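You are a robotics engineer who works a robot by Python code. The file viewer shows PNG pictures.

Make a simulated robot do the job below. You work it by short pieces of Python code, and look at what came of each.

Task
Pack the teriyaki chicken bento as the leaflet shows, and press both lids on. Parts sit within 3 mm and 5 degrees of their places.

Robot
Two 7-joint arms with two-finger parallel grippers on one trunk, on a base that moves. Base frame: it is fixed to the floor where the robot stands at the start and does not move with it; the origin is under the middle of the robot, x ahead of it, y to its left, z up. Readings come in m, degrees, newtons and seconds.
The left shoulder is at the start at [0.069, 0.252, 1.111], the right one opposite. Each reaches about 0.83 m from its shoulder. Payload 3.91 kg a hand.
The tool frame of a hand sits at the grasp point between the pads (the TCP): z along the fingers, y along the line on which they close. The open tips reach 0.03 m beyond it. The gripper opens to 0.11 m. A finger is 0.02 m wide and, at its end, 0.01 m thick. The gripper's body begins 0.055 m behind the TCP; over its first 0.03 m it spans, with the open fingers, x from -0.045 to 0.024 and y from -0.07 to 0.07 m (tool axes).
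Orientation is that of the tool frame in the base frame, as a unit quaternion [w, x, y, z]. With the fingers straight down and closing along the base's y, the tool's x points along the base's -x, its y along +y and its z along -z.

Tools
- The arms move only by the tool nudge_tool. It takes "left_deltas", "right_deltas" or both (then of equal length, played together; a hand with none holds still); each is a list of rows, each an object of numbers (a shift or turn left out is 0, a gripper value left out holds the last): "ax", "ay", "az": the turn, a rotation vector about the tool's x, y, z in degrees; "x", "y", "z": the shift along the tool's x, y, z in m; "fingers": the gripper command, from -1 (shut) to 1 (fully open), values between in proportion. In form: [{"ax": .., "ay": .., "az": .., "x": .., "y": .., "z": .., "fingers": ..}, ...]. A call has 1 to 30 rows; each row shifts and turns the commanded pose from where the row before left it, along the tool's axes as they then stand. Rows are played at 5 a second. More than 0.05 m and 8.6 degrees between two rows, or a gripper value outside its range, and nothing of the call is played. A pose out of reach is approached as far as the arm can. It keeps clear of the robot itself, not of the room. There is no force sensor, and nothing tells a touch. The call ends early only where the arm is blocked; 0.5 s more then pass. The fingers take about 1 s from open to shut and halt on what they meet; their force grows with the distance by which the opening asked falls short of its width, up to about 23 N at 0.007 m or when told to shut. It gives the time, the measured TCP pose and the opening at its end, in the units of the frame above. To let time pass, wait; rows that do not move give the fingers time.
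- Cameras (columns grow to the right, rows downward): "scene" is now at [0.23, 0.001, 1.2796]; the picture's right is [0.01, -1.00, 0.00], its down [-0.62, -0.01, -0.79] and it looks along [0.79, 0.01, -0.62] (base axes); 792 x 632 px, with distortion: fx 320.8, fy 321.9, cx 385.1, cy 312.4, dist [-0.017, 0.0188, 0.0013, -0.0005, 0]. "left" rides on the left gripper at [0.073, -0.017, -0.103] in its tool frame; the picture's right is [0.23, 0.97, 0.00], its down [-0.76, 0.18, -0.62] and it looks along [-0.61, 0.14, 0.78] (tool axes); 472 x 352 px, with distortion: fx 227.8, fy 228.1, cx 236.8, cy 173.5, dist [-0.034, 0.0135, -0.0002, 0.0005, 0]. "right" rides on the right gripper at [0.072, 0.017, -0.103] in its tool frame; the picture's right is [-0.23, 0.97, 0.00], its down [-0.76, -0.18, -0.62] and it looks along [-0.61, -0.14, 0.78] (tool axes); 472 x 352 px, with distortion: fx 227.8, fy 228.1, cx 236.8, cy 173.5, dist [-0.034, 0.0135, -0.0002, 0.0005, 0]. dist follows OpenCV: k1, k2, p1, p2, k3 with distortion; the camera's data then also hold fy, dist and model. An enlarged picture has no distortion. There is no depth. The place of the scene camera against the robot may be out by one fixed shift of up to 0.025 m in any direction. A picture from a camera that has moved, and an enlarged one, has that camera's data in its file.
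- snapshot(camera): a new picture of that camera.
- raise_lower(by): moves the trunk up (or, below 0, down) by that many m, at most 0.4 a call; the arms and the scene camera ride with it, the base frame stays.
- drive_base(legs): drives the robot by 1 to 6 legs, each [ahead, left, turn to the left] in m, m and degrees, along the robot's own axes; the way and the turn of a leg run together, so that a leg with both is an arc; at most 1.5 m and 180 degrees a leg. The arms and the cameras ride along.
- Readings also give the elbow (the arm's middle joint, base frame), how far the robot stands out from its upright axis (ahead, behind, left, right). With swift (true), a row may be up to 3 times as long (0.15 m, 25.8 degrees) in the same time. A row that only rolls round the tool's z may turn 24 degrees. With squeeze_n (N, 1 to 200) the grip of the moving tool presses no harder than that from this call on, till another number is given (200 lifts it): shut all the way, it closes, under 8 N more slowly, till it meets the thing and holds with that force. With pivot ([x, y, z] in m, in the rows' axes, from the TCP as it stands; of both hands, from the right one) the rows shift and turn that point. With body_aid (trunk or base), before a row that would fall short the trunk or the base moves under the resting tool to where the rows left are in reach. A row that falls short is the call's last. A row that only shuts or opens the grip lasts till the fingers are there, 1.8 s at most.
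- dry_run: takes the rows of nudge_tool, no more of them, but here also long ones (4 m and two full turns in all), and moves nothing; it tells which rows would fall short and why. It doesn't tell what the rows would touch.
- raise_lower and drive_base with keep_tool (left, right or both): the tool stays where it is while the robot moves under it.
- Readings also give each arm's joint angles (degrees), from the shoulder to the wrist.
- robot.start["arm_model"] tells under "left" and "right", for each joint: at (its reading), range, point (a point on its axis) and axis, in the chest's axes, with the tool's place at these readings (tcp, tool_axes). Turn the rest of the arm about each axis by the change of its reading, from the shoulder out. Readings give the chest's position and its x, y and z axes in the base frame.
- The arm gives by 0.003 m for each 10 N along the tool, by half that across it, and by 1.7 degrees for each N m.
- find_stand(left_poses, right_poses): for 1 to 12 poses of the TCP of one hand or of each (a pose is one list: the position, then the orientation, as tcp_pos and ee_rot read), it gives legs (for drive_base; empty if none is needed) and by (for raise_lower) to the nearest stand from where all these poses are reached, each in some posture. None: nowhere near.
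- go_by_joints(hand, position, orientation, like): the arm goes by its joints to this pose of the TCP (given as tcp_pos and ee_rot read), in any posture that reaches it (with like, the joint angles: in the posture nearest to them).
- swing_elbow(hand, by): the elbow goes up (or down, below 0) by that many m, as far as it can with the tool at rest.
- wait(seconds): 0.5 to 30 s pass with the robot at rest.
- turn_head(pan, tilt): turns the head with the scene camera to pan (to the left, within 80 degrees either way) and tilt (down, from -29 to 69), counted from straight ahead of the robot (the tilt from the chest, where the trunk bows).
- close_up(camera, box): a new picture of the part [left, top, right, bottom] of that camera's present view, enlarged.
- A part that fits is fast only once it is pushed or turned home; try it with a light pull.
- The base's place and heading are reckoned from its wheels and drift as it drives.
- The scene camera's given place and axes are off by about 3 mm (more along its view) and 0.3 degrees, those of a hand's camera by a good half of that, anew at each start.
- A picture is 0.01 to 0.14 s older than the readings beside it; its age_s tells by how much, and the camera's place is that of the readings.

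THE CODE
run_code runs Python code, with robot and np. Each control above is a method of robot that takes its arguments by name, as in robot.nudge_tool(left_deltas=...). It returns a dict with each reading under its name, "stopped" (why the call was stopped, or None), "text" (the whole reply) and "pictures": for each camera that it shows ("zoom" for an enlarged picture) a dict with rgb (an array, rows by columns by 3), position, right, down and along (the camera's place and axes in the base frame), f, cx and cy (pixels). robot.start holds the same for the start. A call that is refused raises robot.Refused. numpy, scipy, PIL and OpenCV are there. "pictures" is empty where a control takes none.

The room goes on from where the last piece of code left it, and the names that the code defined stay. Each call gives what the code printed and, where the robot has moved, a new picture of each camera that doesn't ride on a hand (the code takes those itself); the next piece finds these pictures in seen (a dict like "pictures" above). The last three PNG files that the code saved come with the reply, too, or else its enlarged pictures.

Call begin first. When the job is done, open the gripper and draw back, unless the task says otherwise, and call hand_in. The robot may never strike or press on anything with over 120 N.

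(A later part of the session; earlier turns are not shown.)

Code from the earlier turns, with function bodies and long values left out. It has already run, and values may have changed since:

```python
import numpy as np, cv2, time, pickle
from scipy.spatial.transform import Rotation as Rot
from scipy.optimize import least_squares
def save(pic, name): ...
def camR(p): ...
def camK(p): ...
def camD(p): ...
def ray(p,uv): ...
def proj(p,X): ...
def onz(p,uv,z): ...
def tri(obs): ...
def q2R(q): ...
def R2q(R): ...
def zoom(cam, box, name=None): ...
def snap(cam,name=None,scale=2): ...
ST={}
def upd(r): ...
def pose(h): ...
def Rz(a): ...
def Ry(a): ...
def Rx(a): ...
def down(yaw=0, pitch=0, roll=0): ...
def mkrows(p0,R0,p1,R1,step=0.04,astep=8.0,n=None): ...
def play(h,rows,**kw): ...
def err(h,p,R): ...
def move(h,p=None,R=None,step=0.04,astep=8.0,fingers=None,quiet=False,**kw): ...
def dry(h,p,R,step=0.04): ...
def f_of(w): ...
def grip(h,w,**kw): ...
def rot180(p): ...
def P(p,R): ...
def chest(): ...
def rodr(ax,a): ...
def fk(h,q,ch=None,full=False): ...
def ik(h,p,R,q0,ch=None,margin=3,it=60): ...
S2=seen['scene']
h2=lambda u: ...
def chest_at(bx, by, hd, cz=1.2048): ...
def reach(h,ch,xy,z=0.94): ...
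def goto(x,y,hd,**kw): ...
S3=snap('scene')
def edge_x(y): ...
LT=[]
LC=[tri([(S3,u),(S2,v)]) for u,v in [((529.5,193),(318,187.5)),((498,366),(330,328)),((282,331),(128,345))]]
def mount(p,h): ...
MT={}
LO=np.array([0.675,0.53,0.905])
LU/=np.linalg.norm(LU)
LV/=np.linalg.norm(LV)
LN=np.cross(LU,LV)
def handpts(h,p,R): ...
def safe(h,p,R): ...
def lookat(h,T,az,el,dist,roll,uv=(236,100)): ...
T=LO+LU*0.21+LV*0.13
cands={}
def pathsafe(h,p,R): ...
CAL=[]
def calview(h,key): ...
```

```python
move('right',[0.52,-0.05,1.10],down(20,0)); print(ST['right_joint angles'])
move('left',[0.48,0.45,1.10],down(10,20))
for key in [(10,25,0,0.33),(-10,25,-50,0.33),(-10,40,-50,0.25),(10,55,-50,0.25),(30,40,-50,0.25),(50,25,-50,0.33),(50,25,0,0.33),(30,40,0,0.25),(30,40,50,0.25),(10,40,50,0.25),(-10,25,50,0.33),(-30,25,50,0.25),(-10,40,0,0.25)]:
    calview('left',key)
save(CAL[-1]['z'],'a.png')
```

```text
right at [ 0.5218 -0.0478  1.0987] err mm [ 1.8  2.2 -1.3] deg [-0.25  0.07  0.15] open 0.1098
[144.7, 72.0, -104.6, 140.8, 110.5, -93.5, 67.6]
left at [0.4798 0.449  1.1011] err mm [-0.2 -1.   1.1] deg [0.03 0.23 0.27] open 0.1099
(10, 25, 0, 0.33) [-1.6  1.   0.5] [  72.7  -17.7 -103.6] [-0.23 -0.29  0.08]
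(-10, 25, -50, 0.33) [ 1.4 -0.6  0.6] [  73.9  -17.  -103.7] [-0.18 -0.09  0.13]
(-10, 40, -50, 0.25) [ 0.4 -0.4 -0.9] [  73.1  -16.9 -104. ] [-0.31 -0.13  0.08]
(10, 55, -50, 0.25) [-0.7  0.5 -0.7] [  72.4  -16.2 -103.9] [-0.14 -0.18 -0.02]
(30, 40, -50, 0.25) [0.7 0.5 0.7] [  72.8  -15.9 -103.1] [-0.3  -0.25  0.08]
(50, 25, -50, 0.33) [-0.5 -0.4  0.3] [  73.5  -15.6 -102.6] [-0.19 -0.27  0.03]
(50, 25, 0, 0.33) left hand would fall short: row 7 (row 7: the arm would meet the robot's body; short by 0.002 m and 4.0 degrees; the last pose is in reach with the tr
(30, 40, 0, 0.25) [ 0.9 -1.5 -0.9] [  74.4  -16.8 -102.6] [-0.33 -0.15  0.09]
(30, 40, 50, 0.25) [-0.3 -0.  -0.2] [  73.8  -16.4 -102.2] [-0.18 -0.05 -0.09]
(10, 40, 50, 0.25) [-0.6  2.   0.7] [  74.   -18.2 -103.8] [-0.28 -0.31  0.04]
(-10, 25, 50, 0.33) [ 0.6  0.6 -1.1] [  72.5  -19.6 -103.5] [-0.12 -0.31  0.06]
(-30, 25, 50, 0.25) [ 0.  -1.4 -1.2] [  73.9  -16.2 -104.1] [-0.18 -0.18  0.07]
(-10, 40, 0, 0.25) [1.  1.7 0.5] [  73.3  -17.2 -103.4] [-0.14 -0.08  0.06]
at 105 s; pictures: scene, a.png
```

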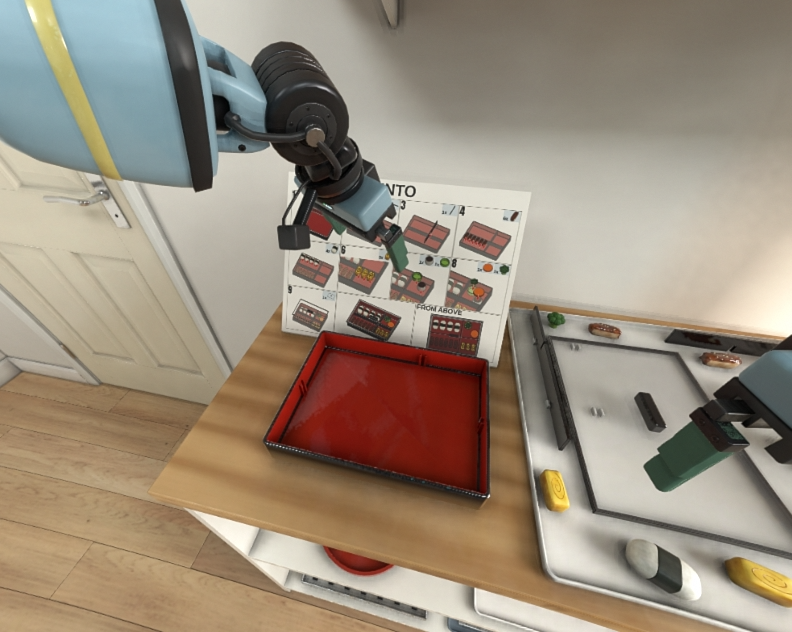

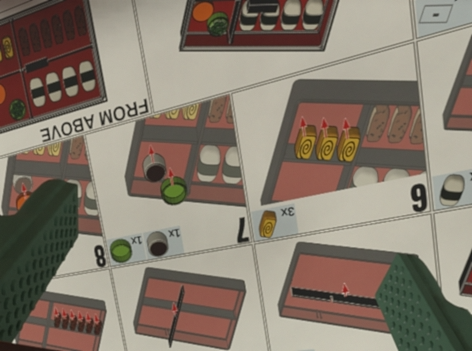

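```python
def warp_plane(p,O,U,V,w,h,res,border=0):
    u,v=np.meshgrid((np.arange(w)+0.)*res,(np.arange(h)+0.)*res)
    X=O+u[...,None]*U+v[...,None]*V
    Xc=(X.reshape(-1,3)-p['position'])@camR(p)
    x=Xc[:,0]/Xc[:,2];y=Xc[:,1]/Xc[:,2]
    k=camD(p)
    if np.any(k):
        r2=x*x+y*y;f=1+k[0]*r2+k[1]*r2*r2
        x,y=x*f+2*k[2]*x*y+k[3]*(r2+2*x*x),y*f+k[2]*(r2+2*y*y)+2*k[3]*x*y
    mx=(x*p['f']+p['cx']).reshape(h,w).astype(np.float32);my=(y*p.get('fy',p['f'])+p['cy']).reshape(h,w).astype(np.float32)
    mx[(Xc[:,2]<=0).reshape(h,w)]=-100
    im=cv2.remap(p['rgb'],mx,my,cv2.INTER_CUBIC,borderValue=(border,)*3)
    H,W=p['rgb'].shape[:2]
    return im,(mx>=1)&(mx<W-2)&(my>=1)&(my<H-2)
A_,B_,C_=[c[0] for c in LC]
U_=(B_-C_)/np.linalg.norm(B_-C_); V_=B_-A_; V_-=U_*(U_@V_); V_/=np.linalg.norm(V_); O_=C_-V_*0.29
res=0.0004; W_,H_=1020,730
ref=np.zeros((H_,W_,3),np.uint8)
for p in LT:
    im,m=warp_plane(p,O_,U_,V_,W_,H_,res); ref[m]=im[m]
refg=cv2.cvtColor(ref,cv2.COLOR_RGB2GRAY)
mask=np.zeros_like(refg);mask[30:630,30:-30]=255
cor=cv2.goodFeaturesToTrack(cv2.GaussianBlur(refg,(0,0),2),250,0.02,22,mask=mask,blockSize=15).reshape(-1,2).round().astype(int)
sift=cv2.SIFT_create(3000); kr,dr=sift.detectAndCompute(cv2.GaussianBlur(refg,(0,0),1),None)
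def match_view(p):
    im,m=warp_plane(p,LO+LV*0.295,LU,-LV,W_,H_,res); g=cv2.cvtColor(im,cv2.COLOR_RGB2GRAY)
    k,d_=sift.detectAndCompute(g,m.astype(np.uint8))
    ms=[a for a,b in cv2.BFMatcher().knnMatch(dr,d_,k=2) if a.distance<0.8*b.distance]
    src=np.float32([kr[a.queryIdx].pt for a in ms]);dst=np.float32([k[a.trainIdx].pt for a in ms])
    ok=np.linalg.norm(src-dst,axis=1)<80
    Hm,inl=cv2.findHomography(src[ok],dst[ok],cv2.RANSAC,2.0)
    g2=cv2.warpPerspective(g,Hm,(W_,H_),flags=cv2.INTER_CUBIC|cv2.WARP_INVERSE_MAP); m2=cv2.warpPerspective(m.astype(np.uint8),Hm,(W_,H_),flags=cv2.WARP_INVERSE_MAP)
    rb=cv2.GaussianBlur(refg,(0,0),1.3); out=[]
    for i,(x,y) in enumerate(cor):
        r=18;s=5
        if not m2[y-r-s:y+r+s+1,x-r-s:x+r+s+1].all(): continue
        c=cv2.matchTemplate(g2[y-r-s:y+r+s+1,x-r-s:x+r+s+1],rb[y-r:y+r+1,x-r:x+r+1],cv2.TM_CCOEFF_NORMED)
        j,i_=np.unravel_index(c.argmax(),c.shape)
        if c.max()<0.9 or min(j,i_)==0 or max(j,i_)==2*s: continue
        dx=0.5*(c[j,i_-1]-c[j,i_+1])/(c[j,i_-1]-2*c[j,i_]+c[j,i_+1]);dy=0.5*(c[j-1,i_]-c[j+1,i_])/(c[j-1,i_]-2*c[j,i_]+c[j+1,i_])
        q=Hm@np.array([x+i_-s+dx,y+j-s+dy,1]);q=q[:2]/q[2]
        out.append((i,*proj(p,LO+LV*0.295+q[0]*res*LU-q[1]*res*LV)))
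    return np.array(out)
for c_ in CAL:
    c_['m']=match_view(c_['z']); c_['m0']=match_view(c_['pic'])
print([(len(c_['m']),len(c_['m0'])) for c_ in CAL])
save(ref,'a.png')
```

```text
[(169, 186), (145, 163), (91, 116), (91, 118), (116, 118), (168, 161), (168, 174), (100, 147), (94, 134), (95, 130), (156, 167), (111, 156), (107, 167), (178, 190), (162, 166), (97, 139), (93, 116), (95, 105), (158, 113), (107, 144), (100, 140), (92, 126), (167, 157), (139, 149), (114, 147)]
at 105 s; pictures: a.png
```

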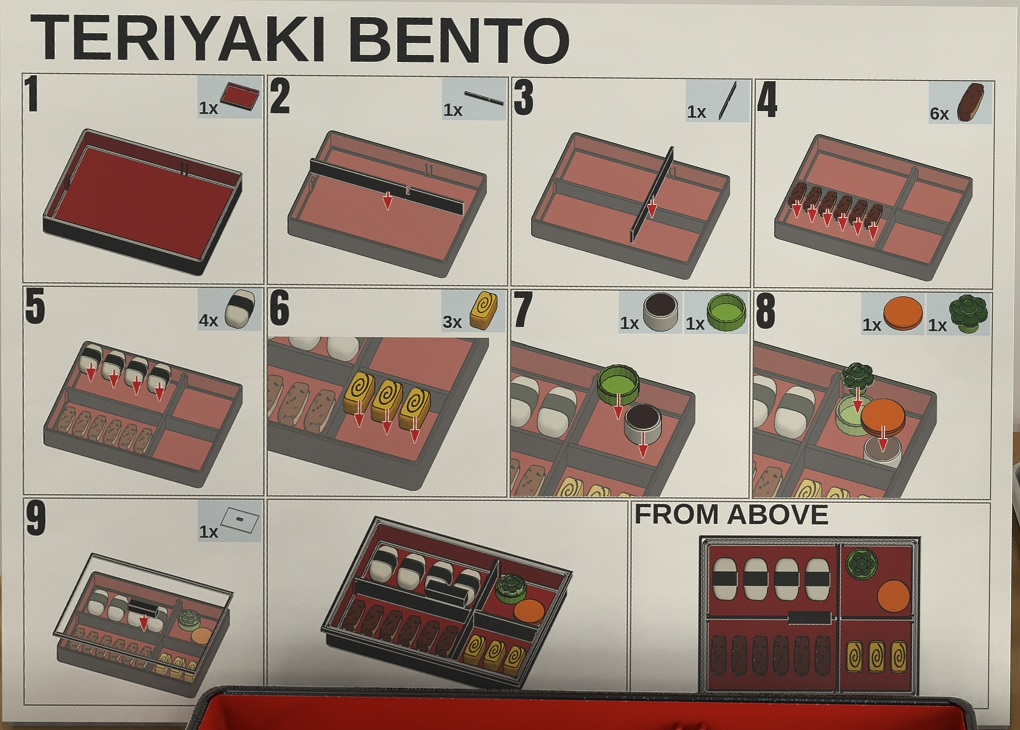

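```python
Xref=O_+cor[:,:1]*res*U_+cor[:,1:]*res*V_
Sc=LT[0]; dref=(Xref-Sc['position'])@camR(Sc)   # in scene-cam frame
def corr(p,d):
    q=dict(p);C=camR(p);q['position']=np.array(p['position'])+C@d[:3];C=C@Rot.from_rotvec(d[3:]).as_matrix()
    q['right'],q['down'],q['along']=C.T;return q
def pts3(x):
    s=corr(Sc,x[12:18]);D=dref@camR(s).T
    n=LN+x[18]*LU+x[19]*LV;n/=np.linalg.norm(n);o=T+LN*x[20]
    return s['position']+D*(((o-s['position'])@n)/(D@n))[:,None],n,o
def resid(x,key='z',mk='m',use='cam'):
    X,_,_=pts3(x);out=[]
    for c in CAL:
        d=x[0:6] if c['h']=='right' else x[6:12]
        p=corr(c[key],d); out.append((proj(p,X[c[mk][:,0].astype(int)])-c[mk][:,1:]).ravel())
    return np.concatenate(out)
for key,mk in(('z','m'),('pic','m0')):
    sol=least_squares(resid,np.zeros(21),args=(key,mk),loss='soft_l1',f_scale=0.5,x_scale=0.001)
    x=sol.x;print(key,'rms',np.sqrt(np.mean(resid(x,key,mk)**2)),np.median(np.abs(resid(x,key,mk))))
    for i in(0,6,12): print(np.round(x[i:i+3]*1000,2),np.round(np.degrees(x[i+3:i+6]),3))
    print(x[18:], 'scene shift base',camR(Sc)@x[12:15])
    if key=='z': xz=x.copy()
X3,ln,lo=pts3(xz)
for c in CAL:
    d0=xz[0:6] if c['h']=='right' else xz[6:12]
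    f=lambda d:(proj(corr(c['z'],d),X3[c['m'][:,0].astype(int)])-c['m'][:,1:]).ravel()
    s=least_squares(f,d0,loss='soft_l1',f_scale=0.3,x_scale=0.001); c['d']=s.x
    print(c['h'],np.round((s.x-d0)[:3]*1000,2),np.round(np.degrees((s.x-d0)[3:]),2),round(np.median(np.abs(f(s.x))),2), np.round(camR(c['z']).T@(c['tp']+c['tR']@np.array([.0725,.017 if c['h']=='right' else -.017,-.103])-c['z']['position'])*1000,1))
```

```text
z rms 0.7590314842135817 0.48729517457840643
[1.19 0.5  3.51] [ 0.142 -0.075  0.063]
[-0.69  0.43  1.07] [-0.194 -0.128  0.148]
[ 3.31  6.78 17.05] [-0.277  0.148 -0.033]
[ 0.0021 -0.0195 -0.0141] scene shift base [ 0.0088 -0.0004 -0.0164]
pic rms 0.4271656889629134 0.29521276391992757
[ 0.95 -0.29  4.29] [-0.007  0.026  0.059]
[-0.76  0.14  1.99] [-0.247 -0.064  0.167]
[ 4.57 10.47 19.48] [ 0.1    0.035 -0.102]
[ 0.0012 -0.0184 -0.0142] scene shift base [ 0.0086 -0.0018 -0.0208]
right [-0.23  0.23  0.37] [-0.18  0.12  0.05] 0.05 [-0.6  1.5  0.8]
right [-0.43  0.01 -0.1 ] [-0.01  0.08  0.1 ] 0.05 [ 0.4 -0.3 -0.6]
right [-1.45 -0.34  0.69] [-0.14  0.21  0.02] 0.06 [-1.2 -0.1  0.5]
right [-0.91 -0.23 -0.67] [-0.11  0.22  0.06] 0.04 [-1.1 -0.4 -1.5]
right [-0.52 -1.3   0.18] [-0.24  0.15 -0.06] 0.05 [-0.   0.   0.4]
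right [-0.49 -1.77 -0.36] [-0.24  0.04 -0.01] 0.05 [-0.7 -0.5  0.7]
right [-0.96 -1.8   0.03] [-0.21  0.11  0.  ] 0.05 [-0.5 -0.7  0.6]
right [ 0.35 -1.08  0.62] [-0.2   0.05  0.04] 0.05 [ 1.2 -0.6  0.4]
right [-1.25 -0.37  0.79] [-0.02  0.13 -0.02] 0.04 [-0.5  0.4  1.2]
right [0.73 0.21 0.08] [ 0.04  0.02 -0.08] 0.04 [ 1.8  0.  -0.5]
right [-0.98 -0.77 -0.58] [-0.07  0.08  0.04] 0.07 [-1.1 -0.  -0.1]
right [-1.55 -0.86  0.21] [-0.13  0.21 -0.03] 0.06 [-0.4 -0.7 -0.2]
right [-0.5  -0.41 -0.8 ] [-0.12  0.17 -0.03] 0.04 [-1.2  0.4 -1.6]
left [1.51 0.46 0.54] [ 0.17 -0.1  -0.05] 0.05 [ 0.7 -0.1  0.7]
left [-0.07  0.15  0.95] [-0.   -0.07 -0.05] 0.06 [-0.3  0.6  1.4]
left [ 0.8   0.2  -0.15] [ 0.04 -0.07 -0.  ] 0.06 [-0.2 -0.2  1.1]
left [-0.19 -0.5   0.12] [-0.01  0.06  0.01] 0.06 [-0.7 -0.7  0.5]
left [-0.45  0.05  0.12] [ 0.05  0.09 -0.05] 0.05 [-1.1 -0.   0.1]
left [ 0.1   0.14 -0.71] [ 0.04 -0.08 -0.03] 0.05 [-1.6  0.8  0. ]
left [0.61 0.81 0.5 ] [ 0.1  -0.07 -0.08] 0.06 [-0.6  1.6  0.8]
left [ 0.32  0.24 -0.49] [-0.01 -0.12 -0.01] 0.06 [-0.9  1.4  0.1]
left [1.04 0.62 1.74] [ 0.18 -0.12 -0.02] 0.05 [0.8 0.8 1.7]
left [ 2.22  0.99 -0.05] [ 0.05 -0.15  0.06] 0.08 [2.5 0.2 0.7]
left [-0.14  1.1   0.  ] [ 0.19 -0.06 -0.02] 0.08 [-1.1  0.2  1.6]
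left [-0.16  0.63  0.06] [ 0.17 -0.03 -0.08] 0.06 [0.  0.4 0.8]
at 105 s; pictures: none, as the robot has not moved
```

```python
from scipy.sparse import lil_matrix
def T4(p,R): M=np.eye(4);M[:3,:3]=R;M[:3,3]=p;return M
def d4(d): return T4(d[:3],Rot.from_rotvec(d[3:]).as_matrix())
def v6(M): return np.r_[M[:3,3],Rot.from_matrix(M[:3,:3]).as_rotvec()]
def setpose(p,M):
    q=dict(p);q['position']=M[:3,3].copy();q['right'],q['down'],q['along']=M[:3,:3].T;return q
def camT(p): return T4(np.array(p['position']),camR(p))
NOM={}
for h in('right','left'):
    Ms=[np.linalg.inv(T4(c['tp'],c['tR']))@camT(c['z']) for c in CAL if c['h']==h]
    NOM[h]=T4(np.mean([M[:3,3] for M in Ms],0),Rot.from_matrix([M[:3,:3] for M in Ms]).mean().as_matrix()); print(h,NOM[h])
def resid2(x,src):
    X,_,_=pts3(x);out=[]
    for i,c in enumerate(CAL):
        d=x[0:6] if c['h']=='right' else x[6:12]
        Mc=camT(c['z'])@d4(x[21+6*i:27+6*i])
        out.append(((proj(setpose(c['z'],Mc),X[c['m'][:,0].astype(int)])-c['m'][:,1:])/0.15).ravel())
        Mt=Mc@np.linalg.inv(NOM[c['h']]@d4(d))  # true tcp
        if 't' in src:
            e=v6(np.linalg.inv(Mt)@T4(c['tp'],c['tR'])); out.append(e/np.r_[[.0005]*3,[np.radians(.08)]*3]*0.4)
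        if 'c' in src:
            e=v6(np.linalg.inv(Mt@NOM[c['h']])@camT(c['z'])); out.append(e/np.r_[[.0006]*3,[np.radians(.08)]*3]*0.4)
    out.append(x[:12]/np.tile(np.r_[.0015,.0015,.0025,[np.radians(.17)]*3],2)*0.4)
    return np.concatenate(out)
x0=np.r_[xz,np.concatenate([c['d'] for c in CAL])]
for src in('t','tc'):
    sol=least_squares(resid2,x0,args=(src,),loss='soft_l1',f_scale=1.5,x_scale=0.001,max_nfev=25); x=sol.x
    cov=np.linalg.inv(sol.jac.T@sol.jac)*0.16; sd=np.sqrt(np.diag(cov))
    print(src)
    for i in(0,6,12): print(np.round(x[i:i+3]*1000,2),np.round(np.degrees(x[i+3:i+6]),3),'sd',np.round(sd[i:i+3]*1000,2),np.round(np.degrees(sd[i+3:i+6]),3))
    Et=[];Ec=[];Ef=[]
    for i,c in enumerate(CAL):
        d=x[0:6] if c['h']=='right' else x[6:12]
        Mt=camT(c['z'])@d4(x[21+6*i:27+6*i])@np.linalg.inv(NOM[c['h']]@d4(d)); c['Mt']=Mt
        Et.append(v6(np.linalg.inv(Mt)@T4(c['tp'],c['tR'])));Ec.append(v6(np.linalg.inv(Mt@NOM[c['h']])@camT(c['z'])))
    sc=np.r_[[1000]*3,[57.3]*3]
    print('tcp sd',np.std(Et,0)*sc,'cam sd',np.std(Ec,0)*sc, 'scene shift',camR(Sc)@x[12:15])
    X3,ln,lo=pts3(x)
xb=x.copy()
```

```text
right [[-0.2266 -0.7618 -0.6068  0.0724]
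 [ 0.974  -0.1775 -0.1409  0.0173]
 [-0.0004 -0.623   0.7823 -0.1031]
 [ 0.      0.      0.      1.    ]]
left [[ 0.226  -0.7615 -0.6074  0.0733]
 [ 0.9741  0.1768  0.1408 -0.017 ]
 [ 0.0001 -0.6235  0.7818 -0.1034]
 [ 0.      0.      0.      1.    ]]
t
[ 0.36 -0.08  3.71] [-0.034  0.078 -0.075] sd [0.19 0.32 0.71] [0.027 0.033 0.042]
[-0.4   0.89  1.49] [-0.154 -0.164 -0.023] sd [0.19 0.32 0.72] [0.028 0.033 0.042]
[ 4.47  8.57 17.62] [-0.055  0.101 -0.223] sd [0.23 0.27 1.45] [0.022 0.023 0.042]
tcp sd [0.5239 0.5092 0.4015 0.0475 0.0754 0.0761] cam sd [0.7386 0.4019 0.5664 0.0479 0.0576 0.0422] scene shift [ 0.0084 -0.0017 -0.0182]
tc
[ 0.41 -0.31  3.78] [-0.038  0.078 -0.057] sd [0.14 0.25 0.57] [0.019 0.023 0.029]
[-0.32  0.69  1.54] [-0.158 -0.166 -0.005] sd [0.14 0.25 0.57] [0.02  0.023 0.03 ]
[ 4.42  8.85 17.83] [-0.047  0.09  -0.206] sd [0.17 0.2  1.16] [0.016 0.016 0.03 ]
tcp sd [0.5272 0.5407 0.4088 0.0462 0.0753 0.0765] cam sd [0.6481 0.3883 0.5523 0.0458 0.0537 0.042 ] scene shift [ 0.0084 -0.0017 -0.0185]
at 105 s; pictures: none, as the robot has not moved
```

```python
CORR={'right':xb[0:6].copy(),'left':xb[6:12].copy(),'scene':xb[12:18].copy()}
lib3=r'''
EST={}
def rawT(h): return T4(np.array(ST[h+'_tcp_pos'],float), q2R(ST[h+'_ee_rot']))
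def est_reset(h):
    EST[h]=dict(T=rawT(h),vp=.5**2,vr=.07**2,last=[tuple(ST[h+'_tcp_pos']),None])
def est_meas(h,M,slot,sp=.5,sr=.07):
    E=EST[h];key=tuple(np.round(M[:3,3],5))
    if slot==0: key=tuple(ST[h+'_tcp_pos'])
    if E['last'][slot]==key: return
    E['last'][slot]=key
    dp=M[:3,3]-E['T'][:3,3]; dr=Rot.from_matrix(M[:3,:3]@E['T'][:3,:3].T).as_rotvec()
    if np.linalg.norm(dp)*1000>3.3*np.sqrt(E['vp']+sp**2)+.3: E['vp']=9.
    if np.degrees(np.linalg.norm(dr))>3.3*np.sqrt(E['vr']+sr**2)+.05: E['vr']=1.
    k=E['vp']/(E['vp']+sp**2);kr=E['vr']/(E['vr']+sr**2)
    E['T']=T4(E['T'][:3,3]+k*dp,Rot.from_rotvec(kr*dr).as_matrix()@E['T'][:3,:3]);E['vp']*=1-k;E['vr']*=1-kr
DR=np.eye(4)   # world = DR @ reported base frame
def pose(h):
    M=DR@EST[h]['T']; return M[:3,3].copy(),M[:3,:3].copy()
def play(h,rows,**kw):
    r=None
    for i in range(0,len(rows),30):
        part=rows[i:i+30]
        r=upd(robot.nudge_tool(**{h+'_deltas':part},**kw))
        E=EST[h];M=E['T'].copy();L=0;A=0
        for w in part:
            d=np.array([w.get(k,0) for k in('x','y','z')]+[np.radians(w.get(k,0)) for k in('ax','ay','az')]);M=M@d4(d);L+=np.linalg.norm(d[:3]);A+=np.degrees(np.linalg.norm(d[3:]))
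        E['T']=M;E['vp']+=min(.8,.08+L*6+A*.02)**2;E['vr']+=min(.15,.015+L*1.+A*.004)**2
        if r['stopped']:
            print('STOPPED',r['stopped']);est_reset(h);break
        est_meas(h,rawT(h),0)
    return r
def rest(s=0.5):
    upd(robot.wait(seconds=s))
    for h in EST: est_meas(h,rawT(h),0)
def fixp(p,cam):
    q=dict(p);q['raw']=camT(p);q['cam']=cam
    if cam=='scene': return setpose(q,DR@camT(p)@d4(CORR['scene']))
    est_meas(cam,camT(p)@np.linalg.inv(NOM[cam]),1,.55,.05)
    q['tcp']=DR@EST[cam]['T']
    return setpose(q,q['tcp']@NOM[cam]@d4(CORR[cam]))
def up(im,s): return im if s==1 else cv2.resize(im,None,fx=s,fy=s,interpolation=cv2.INTER_CUBIC)
def zoom(cam,box,name=None,scale=1):
    p=fixp(robot.close_up(camera=cam, box=[int(round(b)) for b in box])['pictures']['zoom'],cam)
    if name: save(up(p['rgb'],scale),name)
    return p
def snap(cam,name=None,scale=2):
    p=fixp(robot.snapshot(camera=cam)['pictures'][cam],cam)
    if name: save(up(p['rgb'],scale),name)
    return p
def zat(cam,X,mag=6,name=None,scale=1,base=None):
    b=base or snap(cam); H,W=b['rgb'].shape[:2]; u=proj(b,X); w,h=W/mag/2,H/mag/2
    u=np.clip(u,[w,h],[W-w,H-h])
    return zoom(cam,[u[0]-w,u[1]-h,u[0]+w,u[1]+h],name,scale)
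def tile(ims,cols,name,s=1):
    ims=[i['rgb'] if isinstance(i,dict) else i for i in ims]
    H=max(i.shape[0] for i in ims);W=max(i.shape[1] for i in ims);rows=-(-len(ims)//cols)
    o=np.zeros((H*rows,W*cols,3),np.uint8)
    for k,i in enumerate(ims): o[k//cols*H:k//cols*H+i.shape[0],k%cols*W:k%cols*W+i.shape[1]]=i
    save(up(o,s),name)
def goto(x,y,hd,**kw):
    bx,by,bh=ST['robot x, y, heading']
    d=Rz(-bh)@np.array([x-bx,y-by,0]); legs=[]
    if np.hypot(d[0],d[1])>0.003: legs.append([float(d[0]),float(d[1]),0.])
    if abs(hd-bh)>0.5: legs.append([0.,0.,float(hd-bh)])
    r=upd(robot.drive_base(legs=legs,**kw)); print('base',ST['robot x, y, heading'],r['stopped'])
    for h in EST: est_reset(h)
    return r
'''
open('/workdir/lib3.py','w').write(lib3); exec(lib3)
for h in('left','right'): est_reset(h)
Sf=setpose(S3,camT(Sc)@d4(CORR['scene']))
def onplane(p,uv,o,n): d=ray(p,uv);return p['position']+d*((o-p['position'])@n)/(d@n)
LTf=[setpose(p,camT(Sc)@d4(CORR['scene'])) for p in LT]
tl=onplane(LTf[0],(64,26),lo,ln);tr=onplane(LTf[2],(772,147),lo,ln);br=onplane(LTf[3],(569,600),lo,ln)
print(tl,tr,br,np.linalg.norm(tl-tr),np.linalg.norm(tr-br))
move('left',[0.45,0.52,1.10],down(10,0)); rest()
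S4=snap('scene'); print(S4['position']-Sf['position'])
BZ=[zoom('scene',[u-66,v-52,u+66,v+53]) for u,v in[(310,400),(440,372),(465,462),(340,350)]]
for p,n in zip(BZ,'abc'): save(p,n+'.png')
```

```text
[0.8319 0.5494 1.1456] [0.8864 0.1322 1.1456] [0.7376 0.1129 0.8856] 0.42076824023998133 0.30026976042239284
left at [0.4486 0.52   1.1009] err mm [-1.4  0.   0.9] deg [-0.11  0.19 -0.01] open 0.1099
[-0.0002 -0.0002  0.0004]
at 108 s; pictures: scene, a.png, b.png, c.png
```

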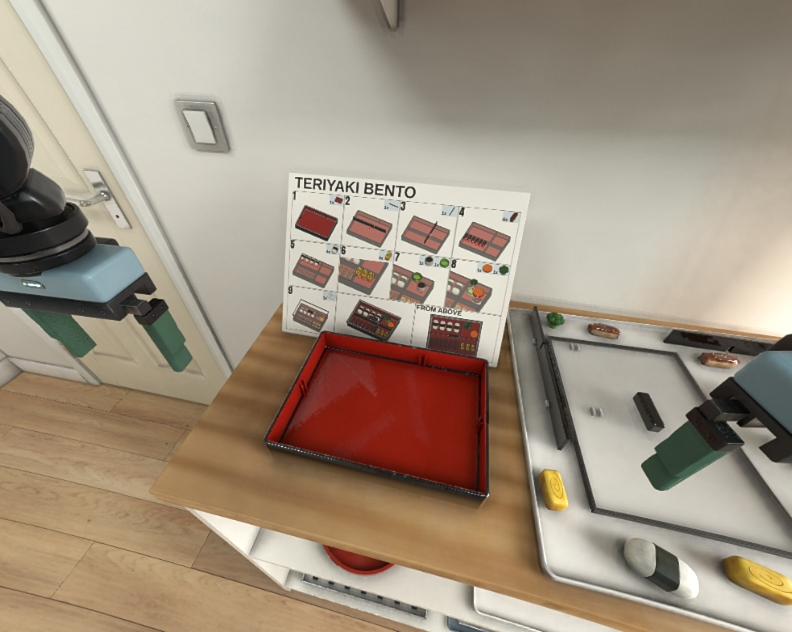

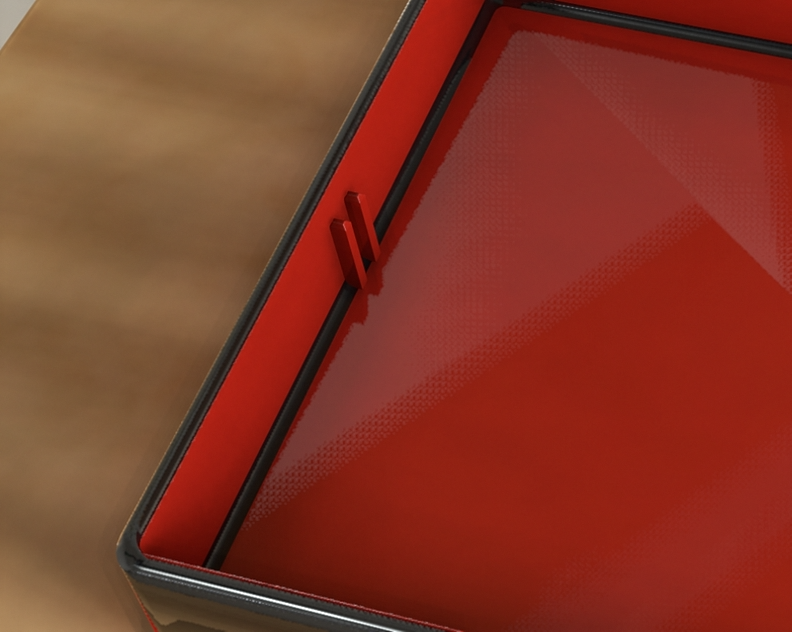

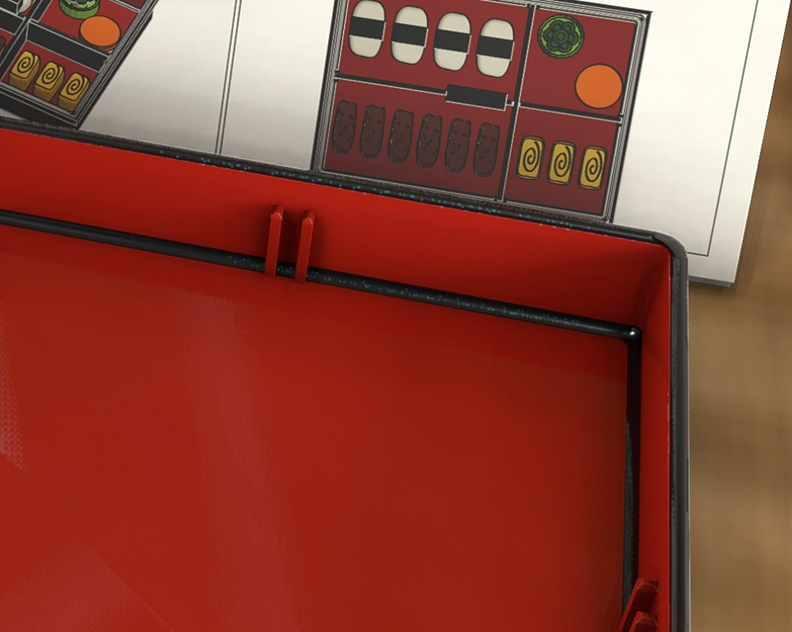

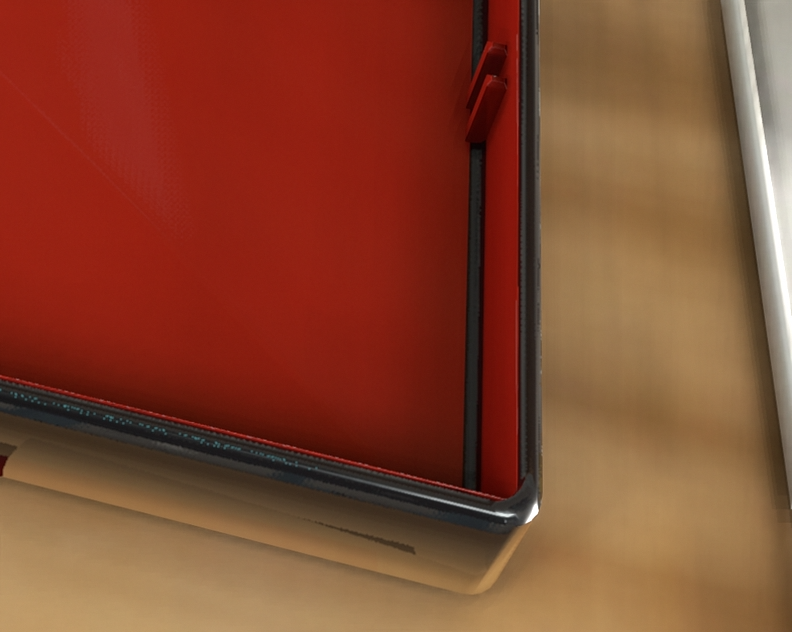

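```python
print(onz(BZ[0],[(140,550),(355,193),(340,220)],0.925)); print(onz(BZ[1],[(668,243),(279,206),(311,211)],0.925)); print(onz(BZ[2],[(517,497),(497,43),(494,76)],0.925))
def go(h,p,R,**kw):
    t=dry(h,p,R)
    if 'every row' not in t: print('DRY:',t); return None
    return move(h,p,R,**kw)
BV=[]
for p_,yaw in [((0.60,0.24,1.03),8),((0.575,0.33,1.03),98),((0.61,0.18,1.03),-82)]:
    if go('right',p_,down(yaw)):
        rest(); BV.append((snap('right'),zoom('right',[110,5,362,193]))); print(ST['right_joint angles'])
tile([v[0] for v in BV]+[v[1] for v in BV],3,'a.png')
```

```text
[[0.4665 0.4012 0.925 ]
 [0.5696 0.4062 0.925 ]
 [0.5607 0.4055 0.925 ]]
[[0.7101 0.1374 0.925 ]
 [0.6857 0.2442 0.925 ]
 [0.687  0.2351 0.925 ]]
[[0.5001 0.1126 0.925 ]
 [0.6018 0.1294 0.925 ]
 [0.5927 0.129  0.925 ]]
right at [0.5991 0.2395 1.0323] err mm [-0.9 -0.5  2.3] deg [ 0.27  0.21 -0.17] open 0.1098
[127.0, 17.7, -106.0, 96.2, 104.8, -77.8, 86.6]
right at [0.5753 0.3301 1.0292] err mm [ 0.3  0.1 -0.8] deg [0.06 0.07 0.36] open 0.1098
[119.4, 2.6, -98.5, 80.0, 100.9, -83.9, -2.4]
DRY: right hand would fall short: row 23 (row 23: joint 7 at its end (1 is at the shoulder); short by 0.006 m and 8.0 degrees; another posture of the arm reaches the last pose; with body_aid the robot looks for a place from which the rows are in reach)
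at 114 s; pictures: scene, a.png
```

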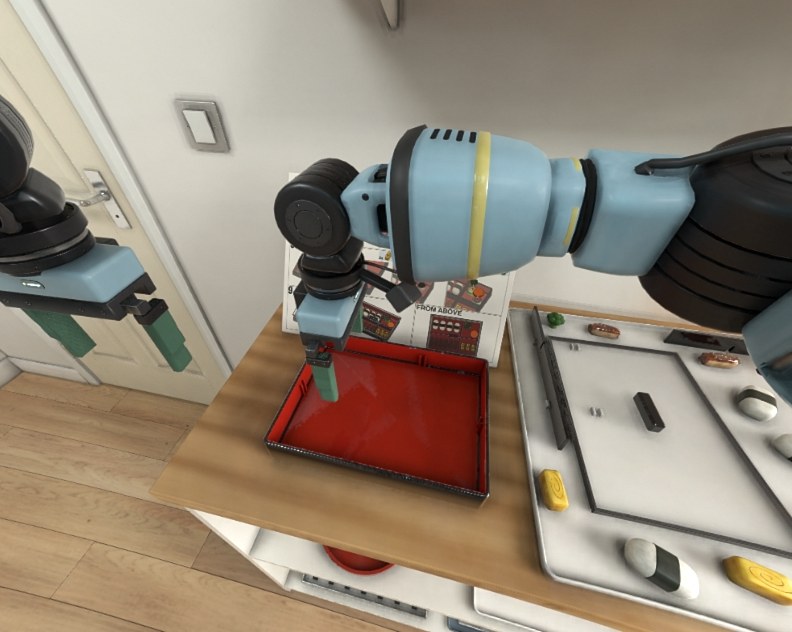

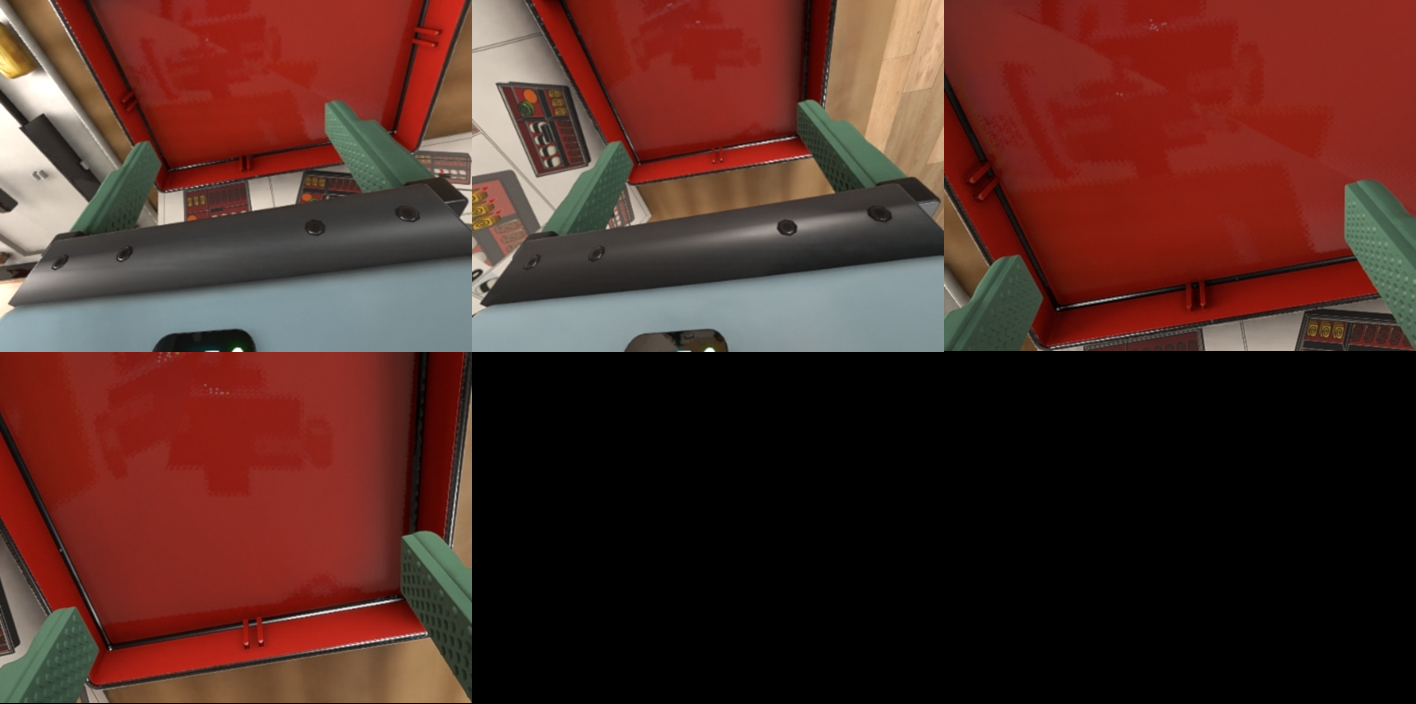

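```python
RIB={}
RIB['L']=[zat('right',[0.565,0.406,0.905])]
go('right',(0.575,0.37,0.995),down(98)); rest(); RIB['L'].append(zat('right',[0.565,0.406,0.905])); BV.append((snap('right'),zoom('right',[110,5,362,193])))
go('right',(0.54,0.235,1.0),down(188)); rest(); RIB['N']=[zat('right',[0.485,0.21,0.905])]; BV.append((snap('right'),zoom('right',[110,5,362,193]))); print(ST['right_joint angles'])
go('right',(0.60,0.235,1.0),down(98));go('right',(0.64,0.235,0.995),down(8)); rest(); RIB['F']=[zat('right',[0.686,0.24,0.905])]; BV.append((snap('right'),zoom('right',[110,5,362,193])))
go('right',(0.59,0.17,1.0),down(-60)); rest(); RIB['R']=[zat('right',[0.597,0.129,0.905])]; BV.append((snap('right'),zoom('right',[110,5,362,193]))); print(ST['right_joint angles'])
tile([RIB['L'][1],RIB['N'][0],RIB['F'][0],RIB['R'][0]],2,'a.png',1.5)
```

```text
right at [0.5749 0.3698 0.9951] err mm [-0.1 -0.2  0.1] deg [-0.14  0.12  0.01] open 0.1098
right at [0.5399 0.2355 1.0001] err mm [-0.1  0.5  0.1] deg [ 0.03 -0.38 -0.17] open 0.1098
[117.2, 18.2, -99.2, 106.9, 94.3, -81.6, -80.1]
right at [0.5993 0.235  1.0004] err mm [-0.7 -0.   0.4] deg [ 0.07 -0.06  0.09] open 0.1098
right at [0.6403 0.2342 0.9938] err mm [ 0.3 -0.8 -1.2] deg [ 0.08  0.3  -0.27] open 0.1098
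right at [0.5902 0.1713 1.0001] err mm [0.2 1.3 0.1] deg [-0.01 -0.21 -0.08] open 0.1098
[128.4, 27.9, -112.3, 109.6, 100.9, -72.2, 156.5]
at 128 s; pictures: scene, a.png
```

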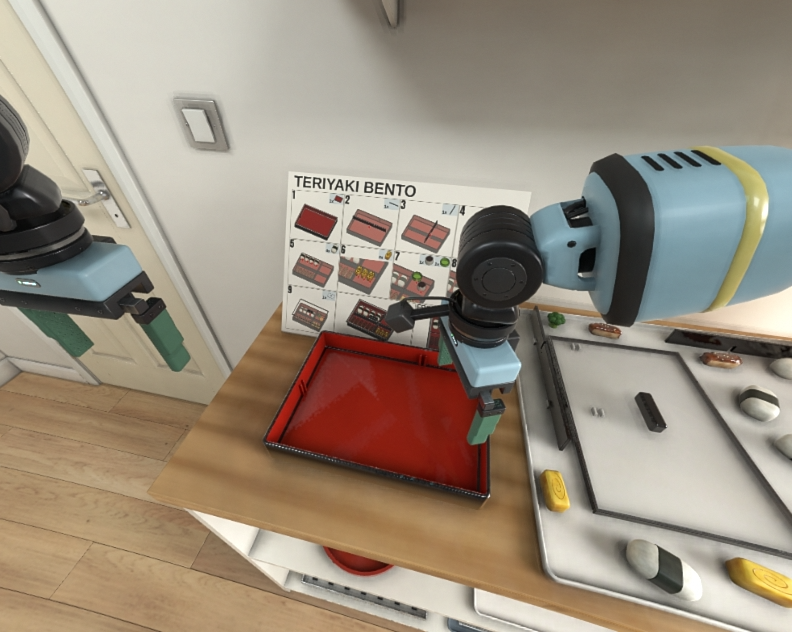

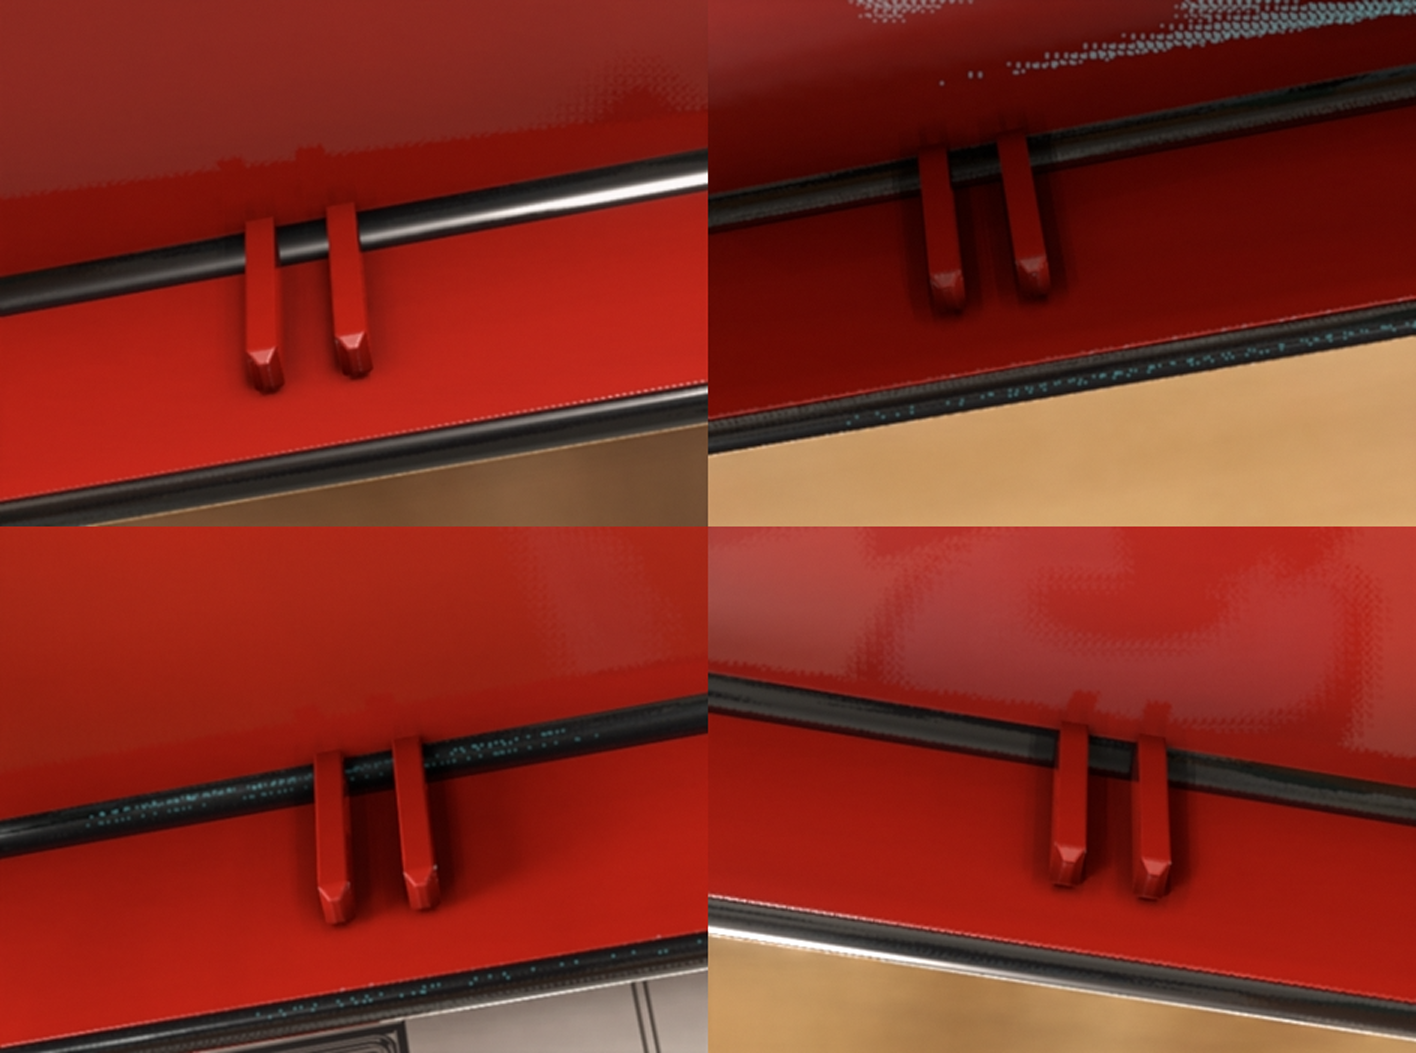

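```python
from scipy.ndimage import map_coordinates, gaussian_filter
def redness(p):
    im=p['rgb'].astype(float); return gaussian_filter((im[...,0]-np.maximum(im[...,1],im[...,2])*1.6)/(im.sum(2)+40),0.7)
def boxT(c): 
    # box frame: u to the right (long), v away (short), z up; c=(x,y,yaw)
    R=Rz(c[2]); return T4([c[0],c[1],0],np.stack([-R[:,1],R[:,0],R[:,2]],1))
def ap(M,X): X=np.array(X,float); return X@M[:3,:3].T+M[:3,3]
def rect_samples(a,b,z,n=40,m=0.012):
    out=[]
    for s in np.linspace(-1,1,n):
        out+=[((s*(a-m),b,z),(1,0,0),(0,1,0)),((s*(a-m),-b,z),(1,0,0),(0,-1,0)),((a,s*(b-m),z),(0,1,0),(1,0,0)),((-a,s*(b-m),z),(0,1,0),(-1,0,0))]
    return [np.array(x,float) for x in zip(*out)]
def find_edges(p,F,X,Tn,N,sign,rng_mm,thr):
    # returns idx, image pts, image normals ; sign: F change along N
    u=proj(p,X);ut=proj(p,X+Tn*1e-3)-u;un=proj(p,X+N*1e-3)-u
    nn=np.stack([-ut[:,1],ut[:,0]],1);nn/=np.linalg.norm(nn,axis=1,keepdims=True);nn*=np.sign((nn*un).sum(1))[:,None]
    dist=np.linalg.norm(X-p['position'],axis=1);pxmm=p['f']/dist/1000
    H,W=F.shape;idx=[];pts=[]
    for i in range(len(X)):
        r=max(2.5,rng_mm*pxmm[i])
        if not(r+3<u[i,0]<W-r-3 and r+3<u[i,1]<H-r-3) or (X[i]-p['position'])@p['along']<0.02: continue
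        s=np.arange(-r,r+.01,0.25);t=np.array([-nn[i,1],nn[i,0]])
        pr=np.mean([map_coordinates(F,[u[i,1]+s*nn[i,1]+k*t[1],u[i,0]+s*nn[i,0]+k*t[0]],order=1) for k in(-2,-1,0,1,2)],0)
        g=gaussian_filter(np.gradient(pr,0.25),2)*sign;j=g.argmax()
        if g[j]<thr or j<2 or j>len(s)-3: continue
        o=0.5*(g[j-1]-g[j+1])/(g[j-1]-2*g[j]+g[j+1]-1e-12)
        idx.append(i);pts.append(u[i]+(s[j]+o*.25)*nn[i])
    return np.array(idx,int),np.array(pts).reshape(-1,2),nn[idx],pxmm[idx]
def box_edges(x):
    # x: cx,cy,yaw,ai,bi,zr,af,bf,zf,zw
    return [(rect_samples(x[3],x[4],x[5]),'up',-1),(rect_samples(x[6],x[7],x[8]),'out',-1),(rect_samples(x[3],x[4],x[9]),'up',1)]
def box_obs(views,x,rng):
    M=boxT(x);obs=[]
    for p in views:
        if 'F' not in p: p['F']=redness(p)
        for k,((X,Tn,N),dr,sg) in enumerate(box_edges(x)):
            Xw=ap(M,X);Nw=N@M[:3,:3].T
            vis=((p['position']-Xw)*Nw).sum(1)/np.linalg.norm(p['position']-Xw,axis=1)<-0.12
            idx,pts,nn,pm=find_edges(p,p['F'],Xw,Tn@M[:3,:3].T,Nw if dr=='out' else np.tile([0,0,1.],(len(X),1)),sg,rng,0.06)
            ok=vis[idx]
            if ok.sum()>1: obs.append((p,k,idx[ok],pts[ok],nn[ok],pm[ok]))
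    return obs
def box_res(x,obs):
    M=boxT(x);E=box_edges(x)
    return np.concatenate([((proj(p,ap(M,E[k][0][0][idx]))-pts)*nn).sum(1)/pm for p,k,idx,pts,nn,pm in obs])
views=BZ+[v[1] for v in BV]+[v[0] for v in BV]+sum(RIB.values(),[])
xbx=np.array([0.5883,0.2693,6.64,0.1453,0.1057,0.925,0.143,0.1035,0.888,0.891])
for rng in(6,4,2.5,1.5):
    obs=box_obs(views,xbx,rng)
    s=least_squares(box_res,xbx,args=(obs,),loss='cauchy',f_scale=0.5,x_scale=[.001,.001,.3]+[.001]*7);xbx=s.x
    print(np.round(xbx,5),len(s.fun),np.median(np.abs(s.fun)))
```

```text
[0.587  0.2695 6.5416 0.1451 0.1043 0.9275 0.1418 0.1008 0.8881 0.8893] 2585 0.48465380653694085
[0.587  0.2695 6.5584 0.1451 0.1043 0.9275 0.1419 0.1009 0.8879 0.8893] 2675 0.4788885374908655
[0.587  0.2695 6.5772 0.1453 0.1046 0.9272 0.1419 0.1008 0.888  0.8889] 2665 0.4605506586804248
[0.587  0.2695 6.5804 0.1452 0.1045 0.9272 0.1419 0.1008 0.888  0.889 ] 2605 0.4325068111831485
at 128 s; pictures: none, as the robot has not moved
```

```python
MB=boxT(xbx);MBi=np.linalg.inv(MB)
for i,p in enumerate(views):
    o=[t for t in obs if t[0] is p]
    if not o: continue
    print(i,p['cam'],[ (t[1],[ (s_,round(float(np.median(box_res(xbx,[t])[t[2]%4==s_])),1)) for s_ in range(4) if (t[2]%4==s_).sum()>2]) for t in o])
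def q15(u,off): return ((u[0]-off[0]+.5)/1.5-.5,(u[1]-off[1]+.5)/1.5-.5)
for n,p,off,us in [('L',RIB['L'][1],(0,0),[(259,220),(341,205)]),('N',RIB['N'][0],(708,0),[(932,151),(1012,137)]),('F',RIB['F'][0],(0,526.5),[(327,753),(406,738)]),('R',RIB['R'][0],(708,526.5),[(1074,728),(1153,736)])]:
    X=ap(MBi,onz(p,[q15(u,off) for u in us],xbx[8])); print(n,X*1000,X.mean(0)*1000)
print('rib top',ap(MBi,tri([(RIB['L'][1],q15((263,365),(0,0))),(BZ[0],(359,194))])[0]),ap(MBi,tri([(RIB['L'][1],q15((351,350),(0,0))),(BZ[0],(344,221))])[0]))
```

```text
0 scene [(0, [(3, -0.1)]), (1, [(0, 0.4), (3, 0.4)]), (2, [(0, -0.0), (3, 0.4)])]
1 scene [(0, [(0, -0.1), (2, -0.7)]), (1, [(0, 0.2), (2, 0.2)]), (2, [(0, -0.0), (2, 0.4)])]
2 scene [(0, [(2, -0.8)]), (1, [(2, -0.0)]), (2, [(2, 1.0)])]
3 scene [(0, [(0, 0.6), (3, -0.1)]), (1, [(0, 0.2), (3, 0.4)]), (2, [(0, -0.1), (3, 0.4)])]
4 right [(0, [(0, -0.8), (2, 0.3)]), (1, [(0, -0.7), (2, -0.3)]), (2, [(0, 0.2), (2, 0.6)])]
5 right [(0, [(1, 0.5), (3, 0.4)]), (1, [(0, -1.1), (1, 0.3), (3, -0.4)]), (2, [(0, -0.1), (1, 0.4), (3, -0.2)])]
6 right [(0, [(0, -0.0), (3, 0.1)]), (1, [(0, -0.6), (1, -1.0), (3, -0.2)]), (2, [(0, 0.0), (1, -1.0), (3, 0.1)])]
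7 right [(0, [(1, 0.2)]), (1, [(1, 0.3), (2, 0.5)]), (2, [(1, -0.2)])]
8 right [(0, [(0, -0.5), (2, 0.5)]), (1, [(0, -0.3), (2, 0.0)]), (2, [(0, 0.5), (2, 0.6)])]
9 right [(0, [(1, -0.5), (2, -0.4)]), (1, [(0, -1.1), (2, -1.1)]), (2, [(0, -0.2), (1, -0.6), (2, -0.7)])]
10 right [(0, [(0, -0.5), (2, 0.8), (3, -1.3)]), (1, [(0, 0.9), (2, -0.1), (3, -1.3)]), (2, [(0, 0.2), (2, 0.2), (3, -0.7)])]
11 right [(0, [(0, -1.2), (1, 0.8), (3, 0.5)]), (1, [(0, -0.7), (1, 0.2), (3, 0.3)]), (2, [(0, -0.1), (1, 0.6), (3, -0.7)])]
12 right [(0, [(0, -1.3), (1, -0.5), (3, 0.3)]), (1, [(0, -0.8), (1, -0.5), (3, 0.0)]), (2, [(0, 0.3), (1, -0.6), (3, -0.1)])]
13 right [(0, [(1, 0.8), (3, 0.4)]), (1, [(1, 0.8), (2, 1.0), (3, -1.6)]), (2, [(1, -0.4), (2, 1.2)])]
14 right [(0, [(0, 0.2), (2, 1.0)]), (1, [(0, 0.5), (2, -0.1), (3, -0.9)]), (2, [(0, 0.9), (2, 0.4), (3, -0.6)])]
15 right [(0, [(0, -1.4), (1, -0.6), (2, 0.1)]), (1, [(0, -0.6), (2, -0.7)]), (2, [(0, 0.5), (1, -0.9), (2, -0.7)])]
16 right [(0, [(3, 0.0)]), (1, [(3, 0.6)]), (2, [(3, -0.2)])]
17 right [(0, [(3, -0.2)]), (1, [(3, 0.3)]), (2, [(3, -0.2)])]
18 right [(0, [(1, -0.6)]), (1, [(1, 0.1)]), (2, [(1, 0.1)])]
19 right [(0, [(0, -0.4)]), (1, [(0, 0.1)]), (2, [(0, -0.4)])]
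20 right [(0, [(2, -1.1)]), (1, [(2, -0.7)]), (2, [(2, -0.7)])]
L [[-140.1279    4.1155  887.9632]
 [-140.1324   -5.2306  887.9632]] [-140.1302   -0.5575  887.9632]
N [[  35.0957 -100.5577  887.9632]
 [  44.4937 -100.6533  887.9632]] [  39.7947 -100.6055  887.9632]
F [[ 44.3205  99.5768 887.9632]
 [ 34.9812  99.484  887.9632]] [ 39.6509  99.5304 887.9632]
R [[141.7996  -4.6109 887.9632]
 [141.1603   4.6974 887.9632]] [141.48     0.0432 887.9632]
rib top [-0.1411  0.0041  0.9162] [-0.1414 -0.0049  0.9161]
at 128 s; pictures: none, as the robot has not moved
```

```python
LU2=(tr-tl)/np.linalg.norm(tr-tl); LV2=np.cross(LU2,ln); LV2*=np.sign(-LV2[2])
PC=tl+LU2*0.335+LV2*0.252; print(PC)
go('right',(0.66,0.18,1.02),down(8)); go('right',(0.705,0.195,1.03),down(8,0)); rest()
b_=snap('right','b.png'); print(proj(b_,PC))
TOPV=zat('right',PC,3.3)
im,m=warp_plane(TOPV,PC-LU2*0.055-LV2*0.042,LU2,LV2,1375,1050,0.00008); save(im,'a.png')
```

```text
[0.7504 0.2009 0.9274]
right at [0.6595 0.1812 1.0186] err mm [-0.5  1.2 -1.4] deg [-0.02  0.28  0.12] open 0.1098
right at [0.7054 0.1947 1.03  ] err mm [ 0.4 -0.3  0. ] deg [-0.03  0.45  0.02] open 0.1098
[245.6501 139.016 ]
at 131 s; pictures: scene, b.png, a.png
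```

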